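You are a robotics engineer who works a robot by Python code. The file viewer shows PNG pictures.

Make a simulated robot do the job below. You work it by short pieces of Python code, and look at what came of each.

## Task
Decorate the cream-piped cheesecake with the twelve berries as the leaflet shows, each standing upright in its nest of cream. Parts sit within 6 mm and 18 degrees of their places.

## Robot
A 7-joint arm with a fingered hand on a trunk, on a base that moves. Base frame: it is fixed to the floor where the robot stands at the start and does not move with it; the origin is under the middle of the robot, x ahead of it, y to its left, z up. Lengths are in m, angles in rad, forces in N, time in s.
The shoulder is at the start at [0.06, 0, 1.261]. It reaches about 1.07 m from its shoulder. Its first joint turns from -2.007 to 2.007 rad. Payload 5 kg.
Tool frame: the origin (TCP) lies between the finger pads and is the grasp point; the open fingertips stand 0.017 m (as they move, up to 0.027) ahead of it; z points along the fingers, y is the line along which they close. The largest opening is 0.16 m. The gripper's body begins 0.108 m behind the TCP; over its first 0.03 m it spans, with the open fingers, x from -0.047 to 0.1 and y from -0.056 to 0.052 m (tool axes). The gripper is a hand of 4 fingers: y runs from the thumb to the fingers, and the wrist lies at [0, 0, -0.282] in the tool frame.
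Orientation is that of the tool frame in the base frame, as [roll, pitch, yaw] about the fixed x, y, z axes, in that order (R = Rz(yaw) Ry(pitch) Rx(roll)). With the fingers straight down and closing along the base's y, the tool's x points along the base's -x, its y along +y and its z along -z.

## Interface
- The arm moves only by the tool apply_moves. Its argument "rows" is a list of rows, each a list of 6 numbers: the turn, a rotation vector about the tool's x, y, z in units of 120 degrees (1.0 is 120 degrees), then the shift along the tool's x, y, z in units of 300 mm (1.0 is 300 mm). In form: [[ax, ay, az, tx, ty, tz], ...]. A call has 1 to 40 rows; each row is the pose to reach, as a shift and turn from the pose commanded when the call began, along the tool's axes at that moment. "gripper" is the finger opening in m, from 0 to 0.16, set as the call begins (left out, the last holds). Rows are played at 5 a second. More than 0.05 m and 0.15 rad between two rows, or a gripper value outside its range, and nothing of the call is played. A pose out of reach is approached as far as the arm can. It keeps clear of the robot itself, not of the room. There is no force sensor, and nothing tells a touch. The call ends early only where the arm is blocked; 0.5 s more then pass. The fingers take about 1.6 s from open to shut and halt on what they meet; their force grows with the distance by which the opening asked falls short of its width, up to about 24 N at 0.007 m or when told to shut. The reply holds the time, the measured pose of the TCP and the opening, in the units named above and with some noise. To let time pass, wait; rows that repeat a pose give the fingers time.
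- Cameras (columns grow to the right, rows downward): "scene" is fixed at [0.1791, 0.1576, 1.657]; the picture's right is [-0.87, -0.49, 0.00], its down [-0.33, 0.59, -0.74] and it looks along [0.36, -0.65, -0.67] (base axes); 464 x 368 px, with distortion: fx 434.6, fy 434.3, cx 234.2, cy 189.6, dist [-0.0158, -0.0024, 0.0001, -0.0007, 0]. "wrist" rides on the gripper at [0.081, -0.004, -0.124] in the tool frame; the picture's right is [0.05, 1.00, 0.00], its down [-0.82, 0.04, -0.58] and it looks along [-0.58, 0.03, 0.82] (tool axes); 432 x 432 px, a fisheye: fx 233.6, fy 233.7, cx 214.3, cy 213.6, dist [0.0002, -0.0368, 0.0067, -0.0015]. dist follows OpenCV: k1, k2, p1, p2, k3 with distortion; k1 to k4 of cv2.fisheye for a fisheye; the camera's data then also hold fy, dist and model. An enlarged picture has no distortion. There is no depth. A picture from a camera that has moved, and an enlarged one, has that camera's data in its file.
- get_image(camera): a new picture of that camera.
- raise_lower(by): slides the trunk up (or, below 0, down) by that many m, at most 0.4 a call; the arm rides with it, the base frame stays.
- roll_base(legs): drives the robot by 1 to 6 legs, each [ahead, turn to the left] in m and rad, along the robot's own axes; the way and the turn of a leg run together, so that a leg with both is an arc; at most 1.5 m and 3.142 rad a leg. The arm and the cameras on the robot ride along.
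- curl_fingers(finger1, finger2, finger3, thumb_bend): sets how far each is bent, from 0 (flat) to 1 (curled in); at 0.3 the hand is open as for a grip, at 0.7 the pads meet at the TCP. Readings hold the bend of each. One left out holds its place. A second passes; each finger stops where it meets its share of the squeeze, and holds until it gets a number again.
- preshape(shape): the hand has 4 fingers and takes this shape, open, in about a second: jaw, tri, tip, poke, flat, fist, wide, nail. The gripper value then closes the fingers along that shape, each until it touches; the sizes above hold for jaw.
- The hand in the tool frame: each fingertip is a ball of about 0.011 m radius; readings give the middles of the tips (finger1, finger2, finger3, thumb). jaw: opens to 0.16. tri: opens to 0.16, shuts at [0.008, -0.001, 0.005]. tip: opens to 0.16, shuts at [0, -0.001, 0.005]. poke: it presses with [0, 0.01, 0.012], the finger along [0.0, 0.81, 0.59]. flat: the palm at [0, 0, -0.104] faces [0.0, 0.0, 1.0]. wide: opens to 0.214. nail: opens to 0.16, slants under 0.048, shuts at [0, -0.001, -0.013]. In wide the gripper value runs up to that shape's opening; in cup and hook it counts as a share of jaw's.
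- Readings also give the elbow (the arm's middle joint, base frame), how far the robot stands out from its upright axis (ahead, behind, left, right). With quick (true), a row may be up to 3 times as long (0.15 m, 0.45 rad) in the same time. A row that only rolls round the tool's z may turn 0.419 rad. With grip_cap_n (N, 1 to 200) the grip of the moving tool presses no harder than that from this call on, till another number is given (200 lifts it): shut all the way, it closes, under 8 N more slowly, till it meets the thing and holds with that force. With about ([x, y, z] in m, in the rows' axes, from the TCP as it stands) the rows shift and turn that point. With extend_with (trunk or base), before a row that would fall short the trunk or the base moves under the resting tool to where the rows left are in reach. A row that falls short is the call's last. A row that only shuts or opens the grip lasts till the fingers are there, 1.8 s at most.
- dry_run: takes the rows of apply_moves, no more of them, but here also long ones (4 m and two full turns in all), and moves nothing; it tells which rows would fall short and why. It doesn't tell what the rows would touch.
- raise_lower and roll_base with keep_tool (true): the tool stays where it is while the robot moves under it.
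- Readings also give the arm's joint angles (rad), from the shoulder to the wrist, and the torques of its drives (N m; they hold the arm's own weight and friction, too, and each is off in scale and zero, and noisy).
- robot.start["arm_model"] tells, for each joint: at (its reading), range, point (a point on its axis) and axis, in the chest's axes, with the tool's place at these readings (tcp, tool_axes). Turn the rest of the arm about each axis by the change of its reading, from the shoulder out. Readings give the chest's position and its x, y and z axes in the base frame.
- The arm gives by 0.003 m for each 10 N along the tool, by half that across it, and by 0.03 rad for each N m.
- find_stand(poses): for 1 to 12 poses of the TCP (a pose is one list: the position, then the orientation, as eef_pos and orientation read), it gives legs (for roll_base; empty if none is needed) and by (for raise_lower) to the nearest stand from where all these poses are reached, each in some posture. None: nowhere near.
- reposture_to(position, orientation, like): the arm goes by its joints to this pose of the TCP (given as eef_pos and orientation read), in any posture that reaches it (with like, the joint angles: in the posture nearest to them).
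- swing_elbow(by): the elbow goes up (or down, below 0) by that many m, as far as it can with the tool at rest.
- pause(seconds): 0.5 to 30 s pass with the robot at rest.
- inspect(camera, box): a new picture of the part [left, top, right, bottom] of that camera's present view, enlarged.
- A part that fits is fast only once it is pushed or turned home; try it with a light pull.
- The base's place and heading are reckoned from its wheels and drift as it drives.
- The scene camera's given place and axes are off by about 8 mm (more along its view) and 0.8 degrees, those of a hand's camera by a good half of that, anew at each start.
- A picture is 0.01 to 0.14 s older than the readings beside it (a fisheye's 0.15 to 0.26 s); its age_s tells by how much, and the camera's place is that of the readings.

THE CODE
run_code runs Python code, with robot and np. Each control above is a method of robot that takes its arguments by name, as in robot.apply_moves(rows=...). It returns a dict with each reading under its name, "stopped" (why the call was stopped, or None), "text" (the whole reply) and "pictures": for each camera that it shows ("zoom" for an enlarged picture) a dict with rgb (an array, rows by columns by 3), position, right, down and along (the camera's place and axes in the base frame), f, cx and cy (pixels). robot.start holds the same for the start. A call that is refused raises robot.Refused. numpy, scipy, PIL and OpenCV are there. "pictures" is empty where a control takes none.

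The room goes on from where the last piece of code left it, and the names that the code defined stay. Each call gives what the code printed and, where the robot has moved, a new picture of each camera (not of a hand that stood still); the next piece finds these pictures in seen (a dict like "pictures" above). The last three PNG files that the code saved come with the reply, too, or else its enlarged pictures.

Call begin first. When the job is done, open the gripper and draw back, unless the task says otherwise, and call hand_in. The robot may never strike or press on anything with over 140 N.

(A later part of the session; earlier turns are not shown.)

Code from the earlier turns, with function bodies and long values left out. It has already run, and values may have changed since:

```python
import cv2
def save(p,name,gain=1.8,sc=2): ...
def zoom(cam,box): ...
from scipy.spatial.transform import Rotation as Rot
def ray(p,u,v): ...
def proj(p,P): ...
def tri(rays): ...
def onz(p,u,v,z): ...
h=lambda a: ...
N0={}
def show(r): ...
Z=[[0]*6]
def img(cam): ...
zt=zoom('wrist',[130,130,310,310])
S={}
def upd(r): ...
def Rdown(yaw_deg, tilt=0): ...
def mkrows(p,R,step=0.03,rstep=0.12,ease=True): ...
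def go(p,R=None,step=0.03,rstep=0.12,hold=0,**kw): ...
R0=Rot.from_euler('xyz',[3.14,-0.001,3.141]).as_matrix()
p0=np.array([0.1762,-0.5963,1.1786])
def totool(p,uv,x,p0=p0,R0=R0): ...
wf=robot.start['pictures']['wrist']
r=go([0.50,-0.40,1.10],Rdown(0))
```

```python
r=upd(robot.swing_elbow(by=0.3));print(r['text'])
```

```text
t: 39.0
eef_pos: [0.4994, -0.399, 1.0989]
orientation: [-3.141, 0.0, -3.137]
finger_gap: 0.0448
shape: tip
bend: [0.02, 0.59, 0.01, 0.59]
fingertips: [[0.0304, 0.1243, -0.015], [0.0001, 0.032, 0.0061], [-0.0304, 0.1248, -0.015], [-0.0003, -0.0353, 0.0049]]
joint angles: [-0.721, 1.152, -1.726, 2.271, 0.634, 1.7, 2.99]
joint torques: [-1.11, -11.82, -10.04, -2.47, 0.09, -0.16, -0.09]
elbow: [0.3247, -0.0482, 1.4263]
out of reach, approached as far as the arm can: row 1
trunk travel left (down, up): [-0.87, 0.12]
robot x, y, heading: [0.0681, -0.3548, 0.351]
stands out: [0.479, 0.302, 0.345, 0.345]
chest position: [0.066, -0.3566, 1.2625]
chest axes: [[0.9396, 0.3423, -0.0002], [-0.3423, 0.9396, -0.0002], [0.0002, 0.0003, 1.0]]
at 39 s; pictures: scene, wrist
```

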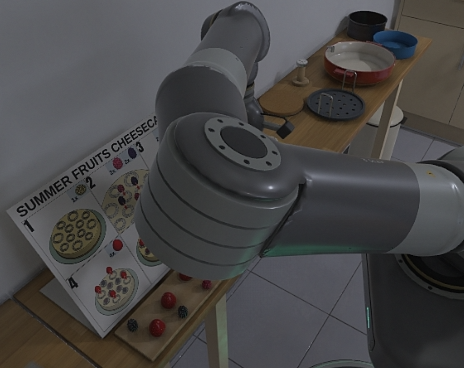

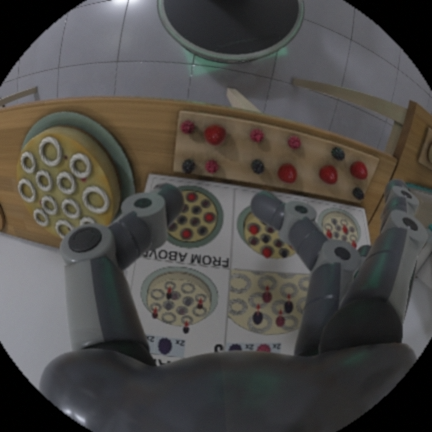

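```python
V=[]
def boxfor(p,pts,m=6):
    uv=proj(p,pts);a=uv.min(0)-m;b=uv.max(0)+m
    c=(a+b)/2;s=max(max(b-a)/2,20)
    W=p['rgb'].shape[1];H=p['rgb'].shape[0]
    return [int(max(0,c[0]-s)),int(max(0,c[1]-s)),int(min(W,c[0]+s)),int(min(H,c[1]+s))]
def settle(t=0.5):
    return upd(robot.pause(seconds=t))
def view(pts,tag,m=6):
    w=img('wrist');z=zoom('wrist',boxfor(w,pts,m))
    v=dict(tag=tag,p=S['p'].copy(),R=S['R'].copy(),w=w,z=z,tips=np.array(S['r']['fingertips']));V.append(v);return v
C=np.array([0.585,-0.66,0.935])
circ=lambda c,r:np.array([[c[0]+r*np.cos(a),c[1]+r*np.sin(a),c[2]] for a in np.linspace(0,6.28,16)])
go([0.52,-0.62,1.10],Rdown(30),gripper=0.12)
go([0.60,-0.66,1.05],Rdown(90))
r=upd(robot.swing_elbow(by=0.3));print(r['text'])
go([0.585,-0.63,1.05],Rdown(90));settle()
v=view(circ(C,0.12),'cake');save(v['z'],'a.png',1.3);print(S['r']['text'])
```

```text
t: 47.4
eef_pos: [0.5999, -0.661, 1.051]
orientation: [3.139, -0.001, -1.573]
finger_gap: 0.1193
shape: tip
bend: [0.02, 0.4, 0.01, 0.4]
fingertips: [[0.0304, 0.1243, -0.015], [0.0003, 0.0698, 0.0062], [-0.0304, 0.1248, -0.015], [-0.0002, -0.0728, 0.0045]]
joint angles: [0.911, 0.602, -0.038, 1.674, -0.244, 1.011, 2.262]
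joint torques: [-1.86, -22.01, 1.06, -7.91, 0.02, -0.29, -0.07]
elbow: [0.3334, -0.4762, 1.5598]
out of reach, approached as far as the arm can: row 1
trunk travel left (down, up): [-0.87, 0.12]
robot x, y, heading: [0.0681, -0.3548, 0.351]
stands out: [0.496, 0.302, 0.345, 0.572]
chest position: [0.0656, -0.3609, 1.261]
chest axes: [[0.9396, 0.3424, 0.0003], [-0.3424, 0.9396, 0.0004], [-0.0001, -0.0005, 1.0]]
t: 48.9
eef_pos: [0.5876, -0.6287, 1.0504]
orientation: [3.14, 0.0, -1.573]
finger_gap: 0.1193
shape: tip
bend: [0.02, 0.4, 0.01, 0.4]
fingertips: [[0.0304, 0.1243, -0.015], [0.0003, 0.0698, 0.0062], [-0.0304, 0.1248, -0.015], [-0.0002, -0.0728, 0.0045]]
joint angles: [0.873, 0.546, -0.047, 1.778, -0.222, 0.955, 2.306]
joint torques: [-0.91, -20.03, 0.63, -8.51, 0.03, -0.27, -0.12]
elbow: [0.3247, -0.457, 1.5694]
trunk travel left (down, up): [-0.87, 0.12]
robot x, y, heading: [0.0681, -0.3548, 0.351]
stands out: [0.493, 0.302, 0.345, 0.538]
chest position: [0.0659, -0.3605, 1.2609]
chest axes: [[0.9396, 0.3423, 0.0], [-0.3423, 0.9396, 0.0002], [0.0001, -0.0001, 1.0]]
at 49 s; pictures: scene, wrist, a.png
```

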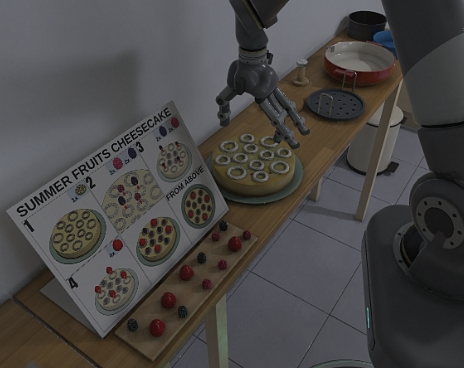

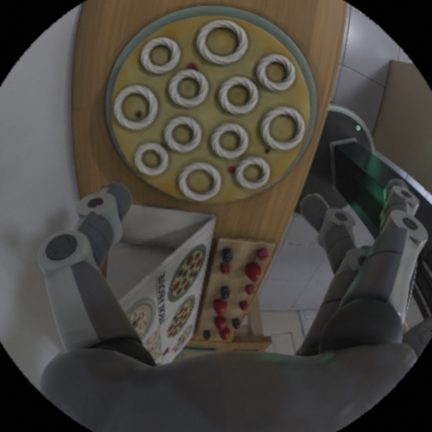

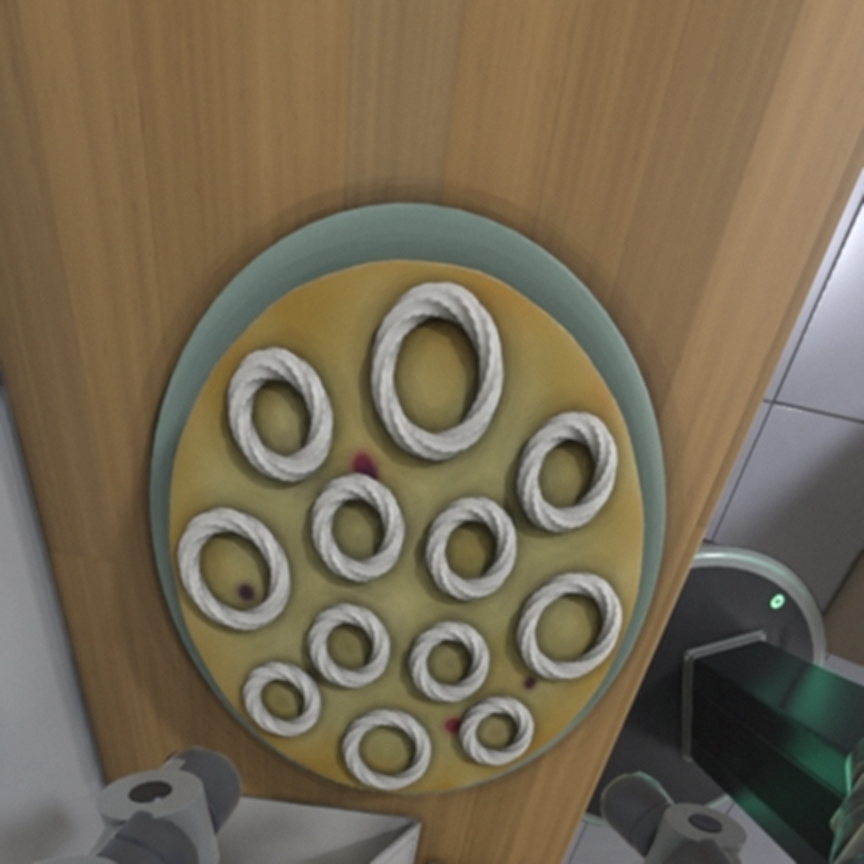

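```python
C=np.array([0.588,-0.662,0.935])
for yaw,z,off in [(90,1.05,-0.01),(65,1.01,0.0),(135,1.04,0.0),(180,1.01,0.0),(225,1.04,0.0),(265,1.02,-0.005),(180,1.09,-0.01),(100,1.0,0.0)]:
    R=Rdown(yaw);p=np.array([C[0],C[1]-0.005,z])-R[:,0]*off
    r=go(p,R,rstep=0.14)
    if r['stopped']:break
    settle();v=view(circ(C,0.108),'cake',2);print(yaw,S['p'],S['r']['joint angles'],S['r']['elbow'])
ims=[v['z']['rgb'] for v in V[1:]]
save(np.vstack([np.hstack(ims[:4]),np.hstack(ims[4:8])]),'a.png',1.3,1)
```

```text
90 [ 0.5854 -0.6777  1.0486] [0.939, 0.599, -0.061, 1.688, -0.211, 0.997, 2.203] [0.3278, -0.4799, 1.5565]
65 [ 0.5882 -0.6679  1.0105] [0.852, 0.658, -0.148, 1.709, -0.112, 0.916, 2.616] [0.3544, -0.4731, 1.5423]
135 [ 0.5883 -0.6649  1.0396] [1.063, 0.607, 0.136, 1.707, -0.368, 0.972, 1.576] [0.3183, -0.5017, 1.5582]
180 [ 0.5876 -0.6692  1.0092] [1.189, 0.677, 0.297, 1.709, -0.513, 0.927, 0.913] [0.3145, -0.5314, 1.5396]
225 [ 0.5898 -0.6674  1.042 ] [1.319, 0.656, 0.478, 1.698, -0.646, 1.031, 0.173] [0.2829, -0.5439, 1.5449]
265 [ 0.5864 -0.6608  1.0198] [1.405, 0.716, 0.6, 1.73, -0.778, 0.997, -0.41] [0.278, -0.5672, 1.5344]
180 [ 0.6006 -0.6677  1.0907] [1.208, 0.585, 0.342, 1.63, -0.529, 1.14, 0.813] [0.2911, -0.5152, 1.5603]
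100 [ 0.5861 -0.6679  0.9988] [0.981, 0.67, 0.021, 1.717, -0.251, 0.878, 2.14] [0.3454, -0.4998, 1.5396]
at 72 s; pictures: scene, wrist, a.png
```

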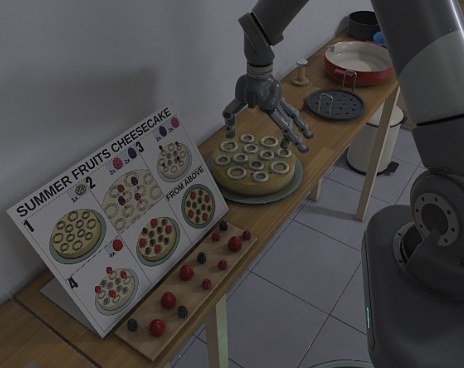

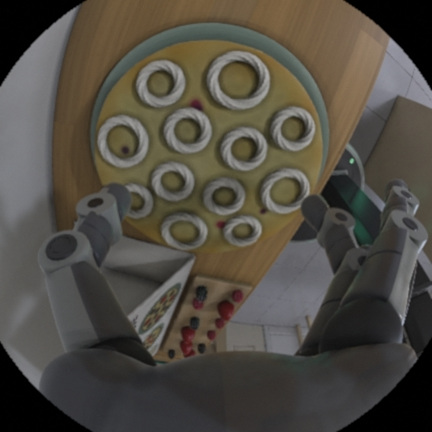

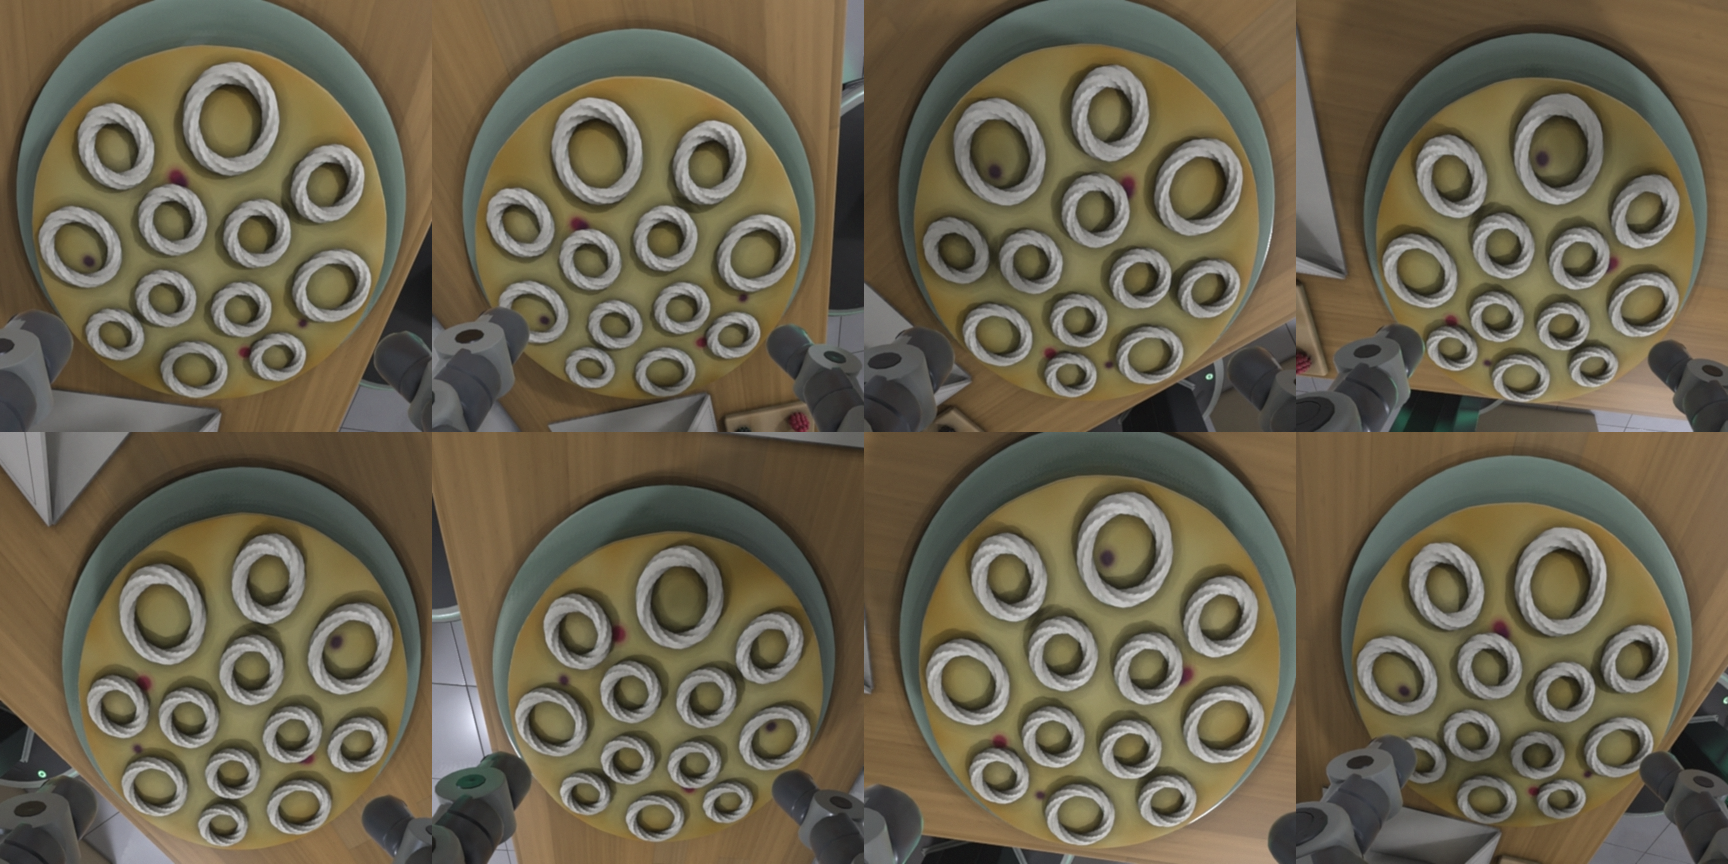

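```python
from scipy.optimize import least_squares
import pickle
def camT(v,z=None):
    z=z or v['z']
    Rc=np.stack([z['right'],z['down'],z['along']],1)
    return v['R'].T@Rc, v['R'].T@(z['position']-v['p'])
for v in V: 
    a,b=camT(v);print(b,Rot.from_matrix(a).as_rotvec())
def ringedges(rgb):
    im=cv2.resize(rgb,None,fx=2,fy=2,interpolation=cv2.INTER_CUBIC).astype(float)
    f=im[...,2]/(im[...,0]+1)   # blue/red: cream ~0.97, cake ~0.4
    m=((f>0.75)&(im[...,0]>60)).astype(np.uint8)
    m=cv2.morphologyEx(m,cv2.MORPH_OPEN,np.ones((3,3),np.uint8))
    cs,_=cv2.findContours(m,cv2.RETR_LIST,cv2.CHAIN_APPROX_NONE)
    pts=np.vstack([c[:,0] for c in cs if len(c)>40])
    return (pts-0.5)/2,m
E=[]
for v in V:
    pts,m=ringedges(v['z']['rgb']);E.append(pts[::3]);
save(np.dstack([m*255]*3),'a.png',1,1)
names=list(N0);
# quick look at offsets
for i in (1,4):
    v=V[i];print(i,proj(v['z'],np.array([N0[k] for k in names])).round())
```

```text
[ 0.084  -0.0036 -0.1231] [-0.4886 -0.4664  1.4658]
[ 0.0834 -0.0048 -0.1247] [-0.4909 -0.4673  1.4682]
[ 0.0818 -0.0035 -0.1246] [-0.4909 -0.4659  1.4696]
[ 0.0836 -0.003  -0.1238] [-0.4911 -0.4661  1.4684]
[ 0.0819 -0.0029 -0.1241] [-0.492  -0.4683  1.4671]
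[ 0.0811 -0.005  -0.1232] [-0.493  -0.4674  1.4669]
[ 0.0809 -0.0038 -0.1233] [-0.4877 -0.4656  1.4667]
[ 0.0797 -0.0038 -0.1238] [-0.4911 -0.4654  1.4673]
[ 0.0821 -0.0034 -0.1237] [-0.4927 -0.4651  1.4691]
1 [[358. 284.]
 [210. 368.]
 [ 93. 242.]
 [255. 109.]
 [357. 177.]
 [298. 356.]
 [128. 332.]
 [131. 136.]
 [280. 229.]
 [261. 307.]
 [182. 295.]
 [190. 213.]]
4 [[224. 396.]
 [125. 292.]
 [262. 174.]
 [347. 324.]
 [296. 385.]
 [156. 367.]
 [156. 199.]
 [350. 233.]
 [266. 345.]
 [200. 336.]
 [207. 267.]
 [283. 278.]]
at 72 s; pictures: a.png
```

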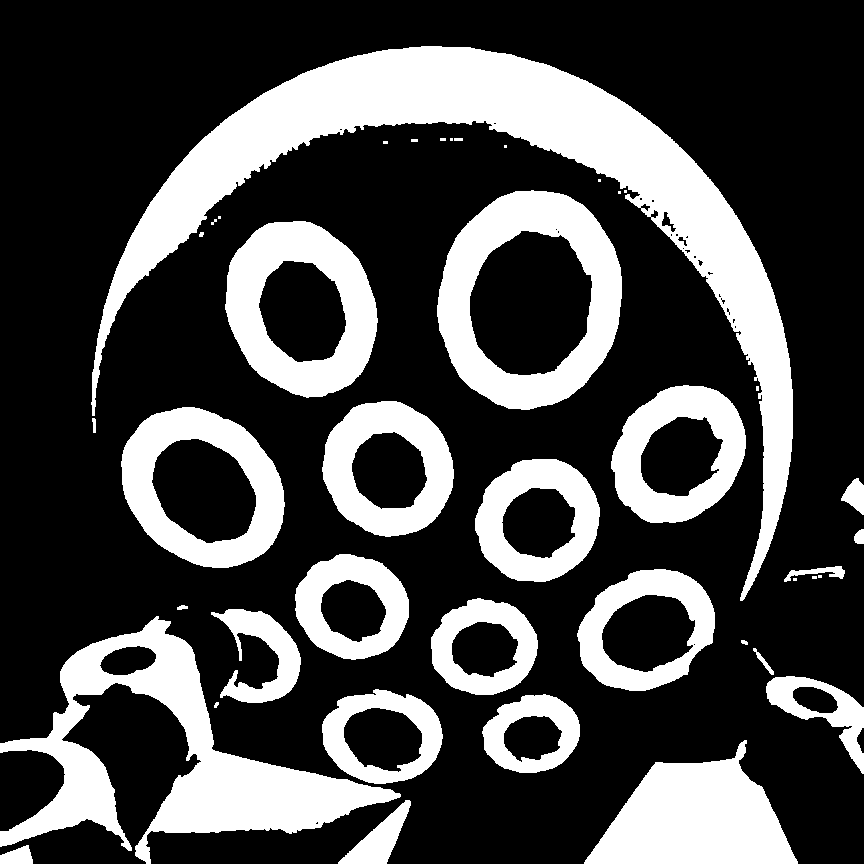

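```python
def Rcam(z): 
    M=np.stack([z['right'],z['down'],z['along']],1);u,_,vt=np.linalg.svd(M);return u@vt
def dirs(z,pts): 
    d=np.c_[(pts[:,0]-z['cx'])/z['f'],(pts[:,1]-z['cy'])/z['f'],np.ones(len(pts))];return d/np.linalg.norm(d,axis=1)[:,None]
def corr(z,he):
    Rc=Rcam(z);return np.array(z['position'])+Rc@he[:3],Rc@Rot.from_rotvec(he[3:6]).as_matrix()
def ringres(o,d,c,rr,tr):
    # distance of rays to circle (centre c, radius rr), linearised
    t=(c[:,2]-o[2])/d[:,2];q=o+d*t[:,None]-c
    ang=np.arctan2(q[:,1],q[:,0])
    for _ in range(3):
        n=np.c_[np.cos(ang),np.sin(ang),0*ang];P=c+rr[:,None]*n
        tg=np.c_[-n[:,1],n[:,0],0*ang];w=P-o;wp=w-d*(w*d).sum(1)[:,None];tp=tg-d*(tg*d).sum(1)[:,None]
        ang=ang-(wp*tp).sum(1)/(tp*tp).sum(1)/rr
    n=np.c_[np.cos(ang),np.sin(ang),0*ang];w=c+rr[:,None]*n-o
    return np.linalg.norm(np.cross(w,d),axis=1)-tr
# centroids first
obs=[]
for i,v in enumerate(V):
    pts,m=ringedges(v['z']['rgb'])
    cs,hier=cv2.findContours(m,cv2.RETR_CCOMP,cv2.CHAIN_APPROX_NONE)
    for c,hh in zip(cs,hier[0]):
        if hh[3]<0 and hh[2]>=0 and len(c)>150:
            (cx,cy),(a,b),_=cv2.fitEllipse(c);A=cv2.contourArea(c)
            if abs(A/(np.pi*a*b/4)-1)<0.03 and 0.55<a/b<1.8:
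                P=onz(v['z'],(cx-.5)/2,(cy-.5)/2,0.94)
                dd=[np.linalg.norm(P[:2]-N0[k][:2]-[0.007,0.003]) for k in names];j=int(np.argmin(dd))
                if dd[j]<0.022:
                    inner=max([cs[k] for k in range(len(cs)) if hier[0][k][3]>=0 and cs[hier[0][k][3]] is c],key=len)
                    obs.append((i,j,(c[::6,0]-.5)/2,(inner[::5,0]-.5)/2))
print(len(obs))
big=np.array([k[0]=='S' for k in names])
VD={}
for i in range(len(V)):
    oo=[o for o in obs if o[0]==i]
    VD[i]=(np.vstack([dirs(V[i]['z'],np.vstack(o[2:])) for o in oo]),np.concatenate([[o[1]]*(len(o[2])+len(o[3])) for o in oo]))
def res(x,perview=False):
    he=x[:6];cz,rs,rb,tr,sx,sy=x[6:12];xy=x[12:36].reshape(12,2);out=[]
    cc=np.c_[xy,cz+sx*(xy[:,0]-.588)+sy*(xy[:,1]+.67)]
    for i,(d,j) in VD.items():
        o,Rc=corr(V[i]['z'],he)
        if perview:o=o+x[36+3*i:39+3*i]
        out.append(ringres(o,d@Rc.T,cc[j],np.where(big[j],rb,rs),tr))
    if perview: out.append(x[36:]*1.0)
    return np.concatenate(out)*1000
# init with centroids
def res0(x):
    out=[]
    for i,j,c,_ in obs:
        o,Rc=corr(V[i]['z'],x[:6]);d=Rc@dirs(V[i]['z'],c.mean(0)[None])[0]
        out.append(np.cross(np.r_[x[7+2*j:9+2*j],x[6]]-o,d))
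    return np.concatenate(out)*1000
s0=least_squares(res0,np.r_[np.zeros(6),0.94,np.array([N0[k][:2] for k in names]).ravel()],x_scale=0.001)
print(s0.x[:7],np.std(s0.fun))
x0=np.r_[s0.x[:7],0.0155,0.021,0.0045,0,0,s0.x[7:]]
s1=least_squares(res,x0,x_scale=0.001,loss='soft_l1',f_scale=0.5);print(s1.x[:12],np.std(s1.fun))
s2_=least_squares(lambda x:res(x,True),np.r_[s1.x,np.zeros(3*len(V))],x_scale=0.001,loss='soft_l1',f_scale=0.5);print(s2_.x[:12],np.std(s2_.fun));print(s2_.x[36:].reshape(-1,3)*1000)
for k,p in zip(names,s2_.x[12:36].reshape(12,2)):print(k,p)
```

```text
104
[-0.0016  0.0128 -0.0175  0.0092 -0.0124  0.0273  0.9543] 0.49302103409567016
[-0.0024  0.0063 -0.0112  0.0081 -0.0093  0.0272  0.9458  0.0159  0.0205  0.0041 -0.0068 -0.0062] 0.7235738422549806
[-0.0003 -0.0842  0.2547  0.0089 -0.0122  0.0119  0.8936  0.0009  0.0012  0.0002 -0.0004  0.0007] 0.7966142300866995
[[ -0.0702 -34.7721  -9.3607]
 [ -0.0062  10.2004  -9.3905]
 [ -0.7002  -0.543   26.7585]
 [ -0.5696  -0.3525  -0.018 ]
 [  1.5607   3.8388  28.2151]
 [ -0.0005   0.9274  -1.8746]
 [  0.6355  -4.0428  19.3869]
 [ -9.0157  -0.1476 -48.208 ]
 [  2.3399   0.5134  38.5028]]
S_front [ 0.5833 -0.6665]
S_left [ 0.5884 -0.6625]
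S_back [ 0.5924 -0.6676]
S_right [ 0.5873 -0.6716]
o_fr [ 0.5841 -0.67  ]
o_fl [ 0.5849 -0.6633]
o_bl [ 0.5916 -0.6641]
o_br [ 0.5908 -0.6708]
i_fr [ 0.5862 -0.6683]
i_fl [ 0.5866 -0.6654]
i_bl [ 0.5895 -0.6658]
i_br [ 0.5891 -0.6687]
at 72 s; pictures: none, as the robot has not moved
```

```python
CM={'p':S['p'].copy(),'R':S['R'].copy()}
def mkrows(p,R,step=0.03,rstep=0.12,ease=True):
    dp=CM['R'].T@(np.array(p)-CM['p']);rv=Rot.from_matrix(CM['R'].T@R).as_rotvec()
    n=int(max(1,np.ceil(np.linalg.norm(dp)/step),np.ceil(np.linalg.norm(rv)/rstep)))
    if ease and n>1:
        n=int(np.ceil(n*1.5));t=np.arange(1,n+1)/n;s=3*t**2-2*t**3
    else: s=np.arange(1,n+1)/n
    return [list(map(float,np.r_[rv*k/np.radians(120),dp*k/0.3])) for k in s]
def go(p,R=None,step=0.03,rstep=0.12,hold=0,**kw):
    if R is None:R=CM['R']
    p=np.array(p,float)
    rows=mkrows(p,R,step,rstep)
    if len(rows)+hold>40:
        pm=(CM['p']+p)/2;Rm=CM['R']@Rot.from_rotvec(Rot.from_matrix(CM['R'].T@R).as_rotvec()/2).as_matrix()
        go(pm,Rm,step,rstep,0,**kw);kw.pop('gripper',None)
        return go(p,R,step,rstep,hold,**kw)
    r=upd(robot.apply_moves(rows=rows+[rows[-1]]*hold,**kw))
    CM['p']=p.copy();CM['R']=R.copy()
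    e=np.linalg.norm(S['p']-p)
    if r['stopped'] or 'out of reach' in r['text'] or e>0.008:
        CM['p']=S['p'].copy();CM['R']=S['R'].copy()
        raise RuntimeError('move fell short %s %s\n%s'%(r['stopped'],e,r['text']))
    return r
def Rt(yaw,ty=0,tx=0): return Rdown(yaw,ty)@Rot.from_euler('x',tx,degrees=True).as_matrix()
go([0.586,-0.668,1.06],Rdown(100))
for yaw,ty,tx,p in [(90,0,0,(0.52,-0.70,1.06)),(90,0,0,(0.64,-0.70,1.06)),(90,0,0,(0.58,-0.76,1.08)),(90,25,0,(0.58,-0.66,1.05)),(90,-22,0,(0.58,-0.69,1.05)),(110,0,20,(0.58,-0.68,1.08)),(110,0,-20,(0.58,-0.68,1.08)),(150,20,0,(0.56,-0.66,1.05)),(150,0,0,(0.54,-0.62,1.06))]:
    go(p,Rt(yaw,ty,tx));settle(1.0);v=view(circ(C,0.108),'cake',2);v['cp']=CM['p'].copy();v['cR']=CM['R'].copy()
    z=v['z']
    print(yaw,ty,tx,'eef-cmd',(S['p']-CM['p'])*1000,'cam in cmd',CM['R'].T@(z['position']-CM['p'])*1000,'rot',Rot.from_matrix(CM['R'].T@Rcam(z)).as_rotvec(),Rot.from_matrix(CM['R'].T@S['R']).as_rotvec())
ims=[cv2.resize(v['z']['rgb'],(432,432)) for v in V[-9:]]
save(np.vstack([np.hstack(ims[:3]),np.hstack(ims[3:6]),np.hstack(ims[6:])]),'a.png',1.3,0.8)
```

```text
90 0 0 eef-cmd [ 1.4  1.7 -0.6] cam in cmd [  79.6   -4.4 -124.3] rot [-0.4905 -0.4608  1.465 ] [-0.0006  0.004  -0.0028]
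90 0 0 eef-cmd [ 0.4  0.7 -0.3] cam in cmd [  80.2   -4.4 -124.4] rot [-0.49   -0.4598  1.4651] [-0.0006  0.006  -0.0028]
90 0 0 eef-cmd [ 0.4  1.8 -0.2] cam in cmd [  80.3   -4.9 -123.6] rot [-0.4892 -0.4616  1.4658] [-0.0006  0.006  -0.0028]
90 25 0 eef-cmd [-0.5  1.2 -0.7] cam in cmd [  80.638    -5.5    -123.7117] rot [-0.4915 -0.4647  1.4645] [-0.002   0.0007 -0.0034]
90 -22 0 eef-cmd [-0.2  1.6 -0.4] cam in cmd [  80.9808   -5.     -123.6388] rot [-0.4916 -0.4601  1.4693] [-0.0045  0.005   0.0002]
110 0 20 eef-cmd [ 1.5  0.  -0.9] cam in cmd [  80.7089   -6.0595 -124.006 ] rot [-0.4878 -0.4609  1.4659] [-0.0005  0.0015 -0.0045]
110 0 -20 eef-cmd [0.3 2.6 0.1] cam in cmd [  80.315    -4.8589 -124.8939] rot [-0.487  -0.4667  1.4731] [0.0015 0.0038 0.007 ]
150 20 0 eef-cmd [0.  0.8 1. ] cam in cmd [  79.8965   -3.1355 -123.5231] rot [-0.491  -0.4664  1.467 ] [-0.0007 -0.0001  0.0004]
150 0 0 eef-cmd [ 0.5  0.8 -0.9] cam in cmd [  81.9065   -4.3339 -124.6   ] rot [-0.4957 -0.4635  1.473 ] [-0.0066 -0.      0.0044]
at 100 s; pictures: scene, wrist, a.png
```

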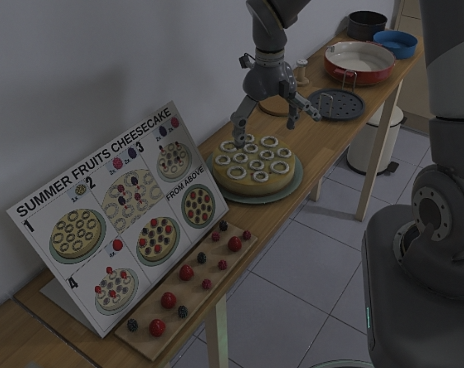

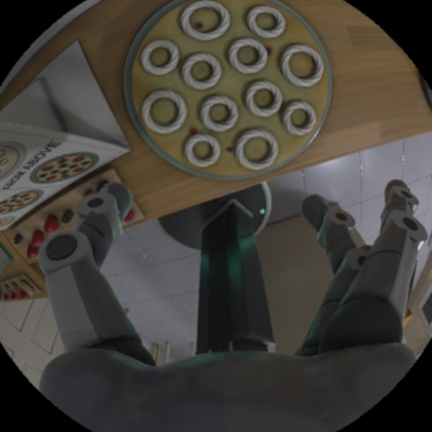

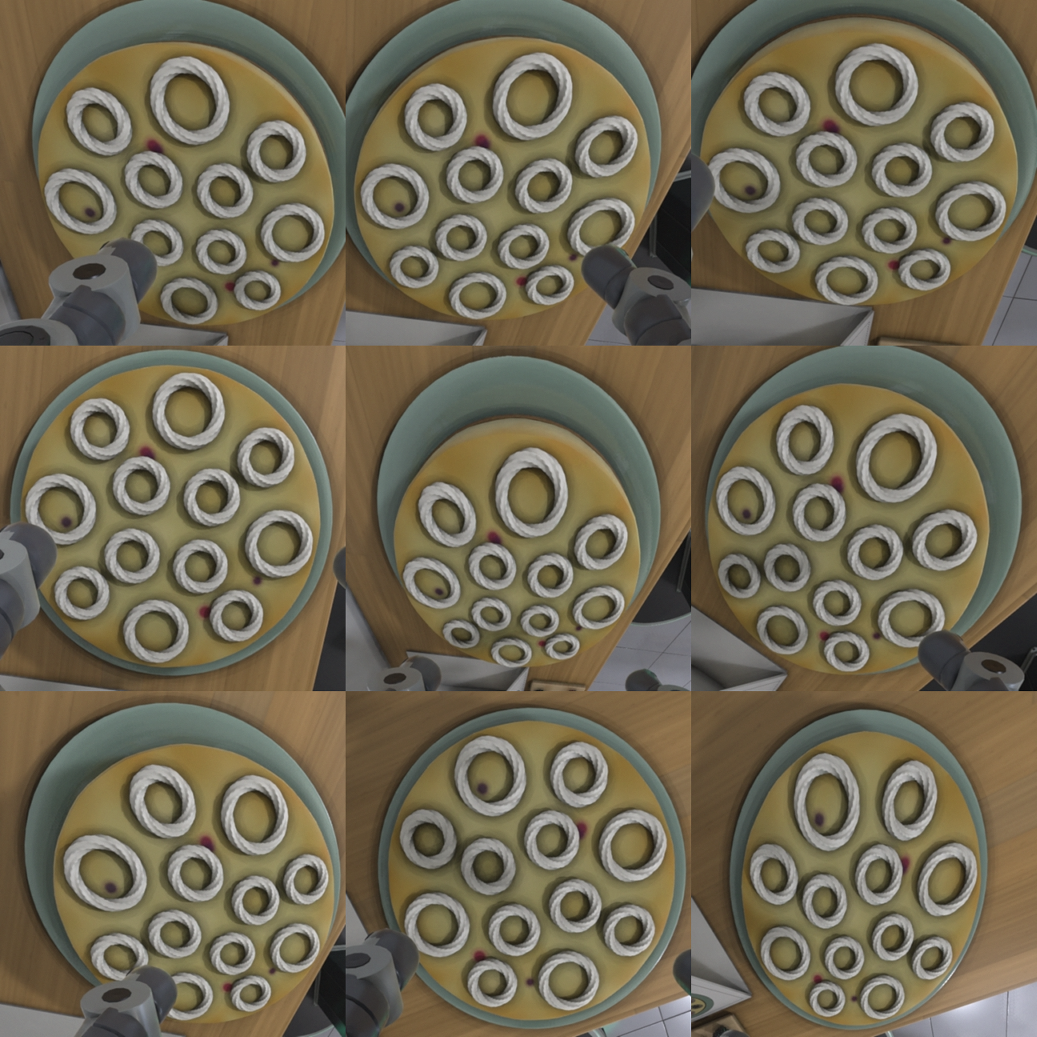

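```python
obs=[]
for i,v in enumerate(V):
    pts,m=ringedges(v['z']['rgb'])
    cs,hier=cv2.findContours(m,cv2.RETR_CCOMP,cv2.CHAIN_APPROX_NONE)
    for ci,(c,hh) in enumerate(zip(cs,hier[0])):
        if hh[3]<0 and hh[2]>=0 and len(c)>150:
            (cx,cy),(a,b),_=cv2.fitEllipse(c);A=cv2.contourArea(c)
            if abs(A/(np.pi*a*b/4)-1)<0.03 and 0.5<a/b<2:
                P=onz(v['z'],(cx-.5)/2,(cy-.5)/2,0.94)
                dd=[np.linalg.norm(P[:2]-N0[k][:2]-[0.007,0.005]) for k in names];j=int(np.argmin(dd))
                if dd[j]<0.022:
                    inner=max([cs[k] for k in range(len(cs)) if hier[0][k][3]==ci],key=len)
                    obs.append((i,j,(c[::8,0]-.5)/2,(inner[::6,0]-.5)/2))
print(len(obs))
VD={}
for i in range(len(V)):
    oo=[o for o in obs if o[0]==i]
    VD[i]=(np.vstack([dirs(V[i]['z'],np.vstack(o[2:])) for o in oo]),np.concatenate([[o[1]]*(len(o[2])+len(o[3])) for o in oo]))
def res(x,perview=False):
    he=x[:6];cz,rs,rb,tr,sx,sy=x[6:12];xy=x[12:36].reshape(12,2);out=[]
    cc=np.c_[xy,cz+sx*(xy[:,0]-.588)+sy*(xy[:,1]+.67)]
    for i,(d,j) in VD.items():
        o,Rc=corr(V[i]['z'],he)
        if perview:o=o+x[36+6*i:39+6*i];Rc=Rc@Rot.from_rotvec(x[39+6*i:42+6*i]).as_matrix()
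        out.append(ringres(o,d@Rc.T,cc[j],np.where(big[j],rb,rs),tr)*0.22/np.linalg.norm(cc[j]-o,axis=1))
    if perview: out.append((x[36:].reshape(-1,6)*[1,1,1,.3,.3,.3]).ravel()*3)
    return np.concatenate(out)*1000
x0=np.r_[np.zeros(6),0.94,0.0159,0.0205,0.0041,0,0,s1.x[12:36]]
s1=least_squares(res,x0,x_scale=0.001,loss='soft_l1',f_scale=0.7);print(s1.x[:12],np.std(s1.fun))
s2_=least_squares(lambda x:res(x,True),np.r_[s1.x,np.zeros(6*len(V))],x_scale=0.001,max_nfev=15);print(s2_.x[:12],np.std(s2_.fun));print(s2_.x[36:].reshape(-1,6)*1000)
for k,p,q in zip(names,s2_.x[12:36].reshape(12,2),s1.x[12:36].reshape(12,2)):print(k,p,q)
```

```text
203
[-0.0046  0.0014 -0.0035  0.0125  0.0063  0.0033  0.9353  0.016   0.0206  0.0042 -0.0048 -0.0073] 0.6244210193272682
[-0.0024  0.0005 -0.0037  0.0097 -0.001  -0.0028  0.9348  0.016   0.0207  0.0041 -0.0012  0.0002] 0.3575708770036904
[[-0.7087  0.3677  0.4313 -1.6623  1.4492  1.2405]
 [-0.0861  0.6864 -0.0945 -1.8302  0.3742 -1.2053]
 [ 0.3417 -0.4198  0.0622  0.7377 -1.5661  0.0603]
 [-0.4743  0.4684 -0.1217 -1.8267 -0.0384  0.2584]
 [ 0.016   0.2154 -0.0137  0.3436 -0.7552 -0.0956]
 [-0.282   0.3587  0.0529  0.2054 -0.5515 -1.7278]
 [ 0.328  -0.4454  0.3074 -1.3468  1.6809 -1.0412]
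 [ 0.0374 -0.1812 -0.6998  0.7595  0.1092  0.4996]
 [ 0.786   0.1248 -0.2508  1.4363 -1.6573 -0.3404]
 [ 0.1349 -0.1404 -0.2694  1.1956 -0.4191  0.5401]
 [ 0.3622 -0.1609 -0.1442  0.5031 -1.6116  0.0193]
 [-0.1154 -0.3754  0.0708  0.7403  0.2762  0.2607]
 [-0.2571  0.4479  0.7168 -1.7758  0.9075 -0.9593]
 [-0.0775 -0.1515  0.4329  0.0212 -0.1883  0.2606]
 [-0.3563 -0.3694 -0.2678  0.6197  2.0433  0.3709]
 [-0.429  -0.3493 -0.1502  0.3909  0.9675  1.2033]
 [ 0.5165  0.138   0.3686  0.7849 -0.7706  0.2867]
 [ 0.2639 -0.2139 -0.4308  0.7035 -0.2499  0.3691]]
S_front [ 0.5162 -0.661 ] [ 0.5162 -0.6608]
S_left [ 0.6037 -0.5899] [ 0.6036 -0.59  ]
S_back [ 0.6748 -0.6774] [ 0.6745 -0.6775]
S_right [ 0.5874 -0.7484] [ 0.5872 -0.7482]
o_fr [ 0.5312 -0.7213] [ 0.5312 -0.7211]
o_fl [ 0.5433 -0.605 ] [ 0.5433 -0.6049]
o_bl [ 0.6597 -0.617 ] [ 0.6595 -0.6173]
o_br [ 0.6477 -0.7333] [ 0.6474 -0.7333]
i_fr [ 0.5676 -0.6918] [ 0.5675 -0.6917]
i_fl [ 0.5728 -0.6414] [ 0.5727 -0.6413]
i_bl [ 0.6233 -0.6466] [ 0.6231 -0.6467]
i_br [ 0.6181 -0.697 ] [ 0.6178 -0.697 ]
at 100 s; pictures: none, as the robot has not moved
```

```python
HE=s2_.x[:6].copy();NEST={k:p.copy() for k,p in zip(names,s2_.x[12:36].reshape(12,2))};ZR=s2_.x[6]
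def fix(z):
    o,Rc=corr(z,HE);q=dict(z);q.update(position=o,right=Rc[:,0],down=Rc[:,1],along=Rc[:,2]);return q
# purple spots
for uv in [(89,261),(303,324)]:
    P0=onz(fix(V[1]['z']),*uv,0.931);rays=[]
    for v in V:
        z=fix(v['z']);u=proj(z,P0)[0];im=z['rgb'].astype(float)
        yy,xx=np.mgrid[:im.shape[0],:im.shape[1]]
        w=np.clip(im[...,2]/(im[...,1]+1)-0.75,0,1)*(im[...,0]>1.15*im[...,1])*((xx-u[0])**2+(yy-u[1])**2<100)
        if w.sum()>3: rays.append(ray(z,(w*xx).sum()/w.sum(),(w*yy).sum()/w.sum()))
    P,e=tri(rays);print(P,len(rays),np.round(np.mean(e),4))
VB=[]
go([0.50,-0.55,1.08],Rdown(90))
go([0.49,-0.40,1.03],Rdown(90));settle()
v=view(circ([0.52,-0.39,0.90],0.075),'b');VB.append(v);save(v['z'],'a.png',1.4);print(S['r']['text'])
```

```text
[ 0.6721 -0.6685  0.9312] 18 0.0008
[ 0.5294 -0.632   0.9311] 18 0.0009
t: 105.7
eef_pos: [0.4908, -0.3979, 1.0286]
orientation: [3.141, -0.003, -1.565]
finger_gap: 0.1193
shape: tip
bend: [0.02, 0.4, 0.01, 0.4]
fingertips: [[0.0304, 0.1243, -0.015], [0.0003, 0.0698, 0.0062], [-0.0304, 0.1248, -0.015], [-0.0002, -0.0728, 0.0045]]
joint angles: [0.646, 0.257, 0.145, 2.34, -0.237, 0.635, 2.882]
joint torques: [-0.91, -11.75, 1.72, -5.82, 0.06, -0.29, -0.04]
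elbow: [0.255, -0.373, 1.6245]
trunk travel left (down, up): [-0.87, 0.12]
robot x, y, heading: [0.0681, -0.3548, 0.351]
stands out: [0.483, 0.302, 0.345, 0.345]
chest position: [0.0645, -0.3588, 1.2616]
chest axes: [[0.9396, 0.3424, 0.0], [-0.3424, 0.9396, 0.0], [0.0, 0.0, 1.0]]
at 106 s; pictures: scene, wrist, a.png
```

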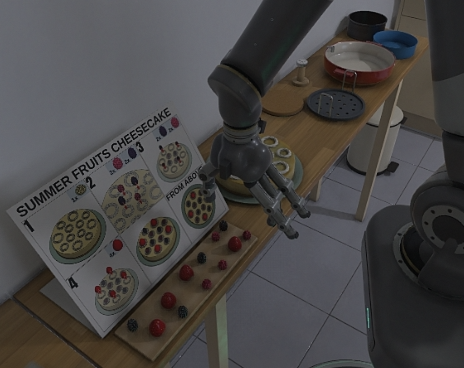

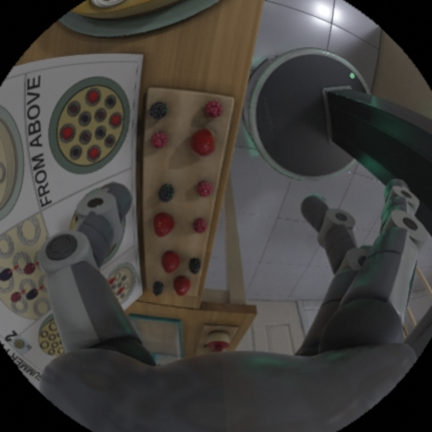

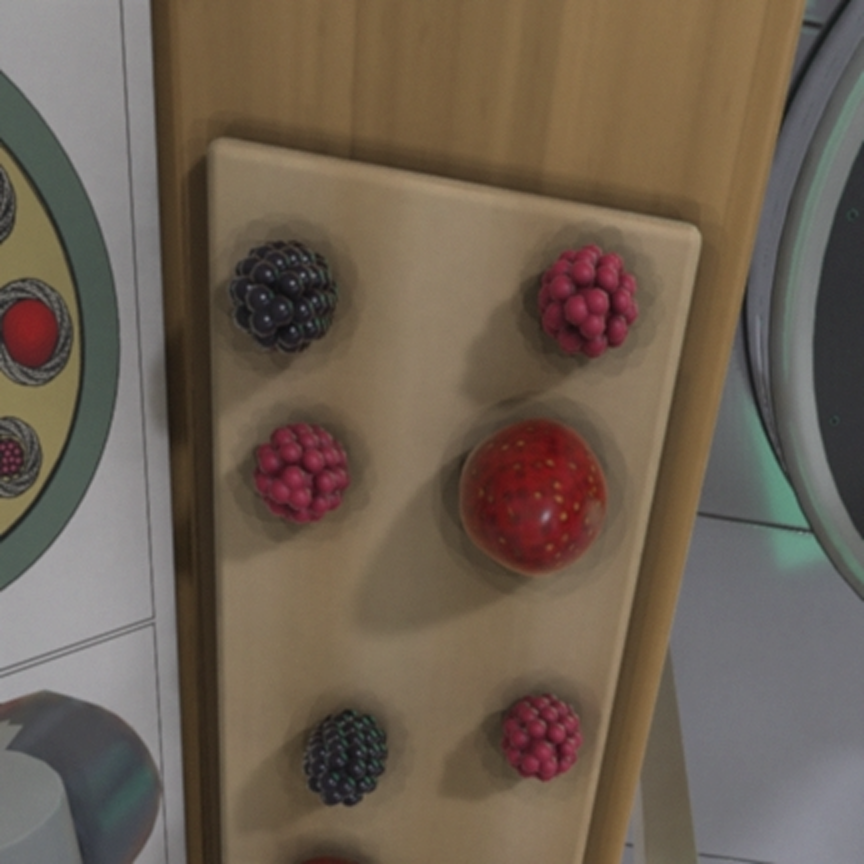

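```python
B0={'R1':(0.481,-0.447),'S1':(0.492,-0.4065),'R2':(0.488,-0.346),'R3':(0.492,-0.287),'B3':(0.498,-0.207),'S4':(0.522,-0.154),
'B1':(0.542,-0.444),'R4':(0.542,-0.4085),'B2':(0.537,-0.339),'S2':(0.547,-0.292),'S3':(0.540,-0.216),'B4':(0.565,-0.135)}
B0={k:np.array([x+0.014,y+0.003,0.90]) for k,(x,y) in B0.items()}
def bview(keys,tag='b'):
    pts=np.vstack([circ(B0[k]+[0,0,dz],0.025) for k in keys for dz in (-0.015,0.025)])
    v=view(pts,tag,2);v['keys']=keys;VB.append(v);return v
G1=['R1','S1','B1','R4'];G2=['R2','R3','B2','S2'];G3=['B3','S4','S3','B4']
for p,R,gs in [((0.50,-0.50,1.0),Rt(90,-15),[G1,G2]),((0.51,-0.42,1.0),Rt(100),[G1,G2]),((0.50,-0.30,1.0),Rt(110),[G2,G3]),((0.51,-0.17,1.0),Rt(110),[G3])]:
    go(p,R,gripper=0.10);settle(0.8)
    for g in gs: bview(g)
    print(S['r']['joint angles'],S['r']['elbow'])
ims=[cv2.resize(v['z']['rgb'],(432,432)) for v in VB]
save(np.vstack([np.hstack(ims[:4]),np.hstack(ims[4:8])]),'a.png',1.4,1)
```

```text
[1.1, 0.478, 0.229, 2.136, -0.019, 0.791, 2.241] [0.2841, -0.476, 1.5854]
[0.651, 0.37, 0.106, 2.279, -0.234, 0.578, 2.695] [0.2923, -0.3864, 1.6096]
[0.333, 0.344, 0.096, 2.327, -0.225, 0.555, 2.829] [0.2866, -0.3361, 1.6129]
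[-0.312, 0.428, -0.278, 2.197, 0.049, 0.634, 2.854] [0.2827, -0.2263, 1.5971]
at 116 s; pictures: scene, wrist, a.png
```

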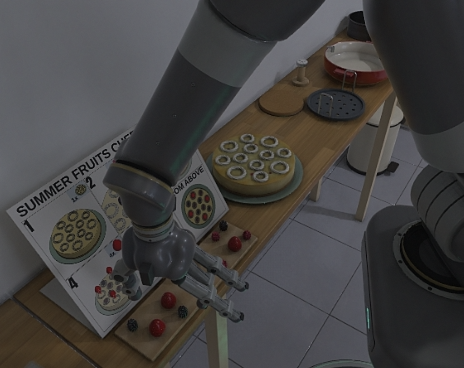

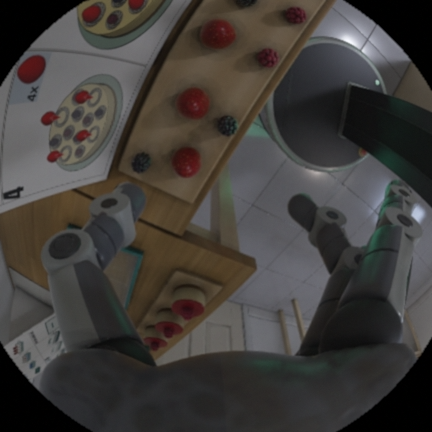

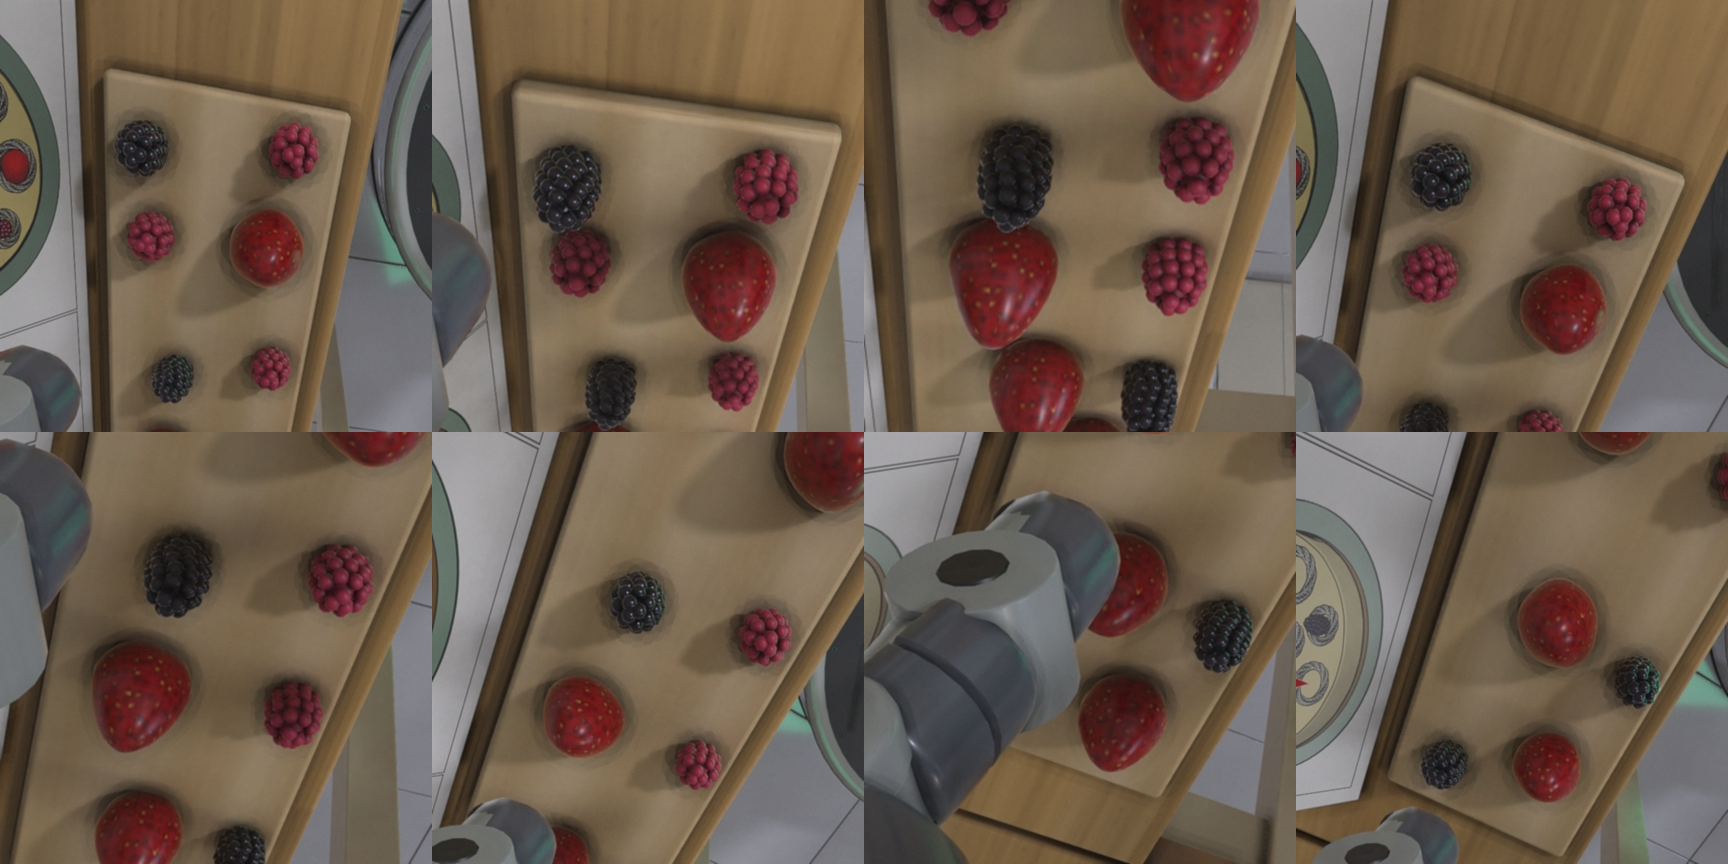

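```python
go((0.46,-0.30,1.02),Rt(110),gripper=0.03)
go((0.40,-0.45,1.0),Rt(115,-25));settle(0.8)
w=img('wrist');save(w,'b.png',1.4)
for g in (G1,G2,G3): bview(g)
print(S['r']['joint angles'],S['r']['elbow'])
ims=[cv2.resize(v['z']['rgb'],(432,432)) for v in VB[-3:]]
save(np.hstack(ims),'a.png',1.4,1.3)
```

```text
[0.581, 0.45, -0.386, 2.293, 0.215, 1.031, 1.414] [0.3145, -0.3974, 1.5927]
at 121 s; pictures: scene, wrist, b.png, a.png
```

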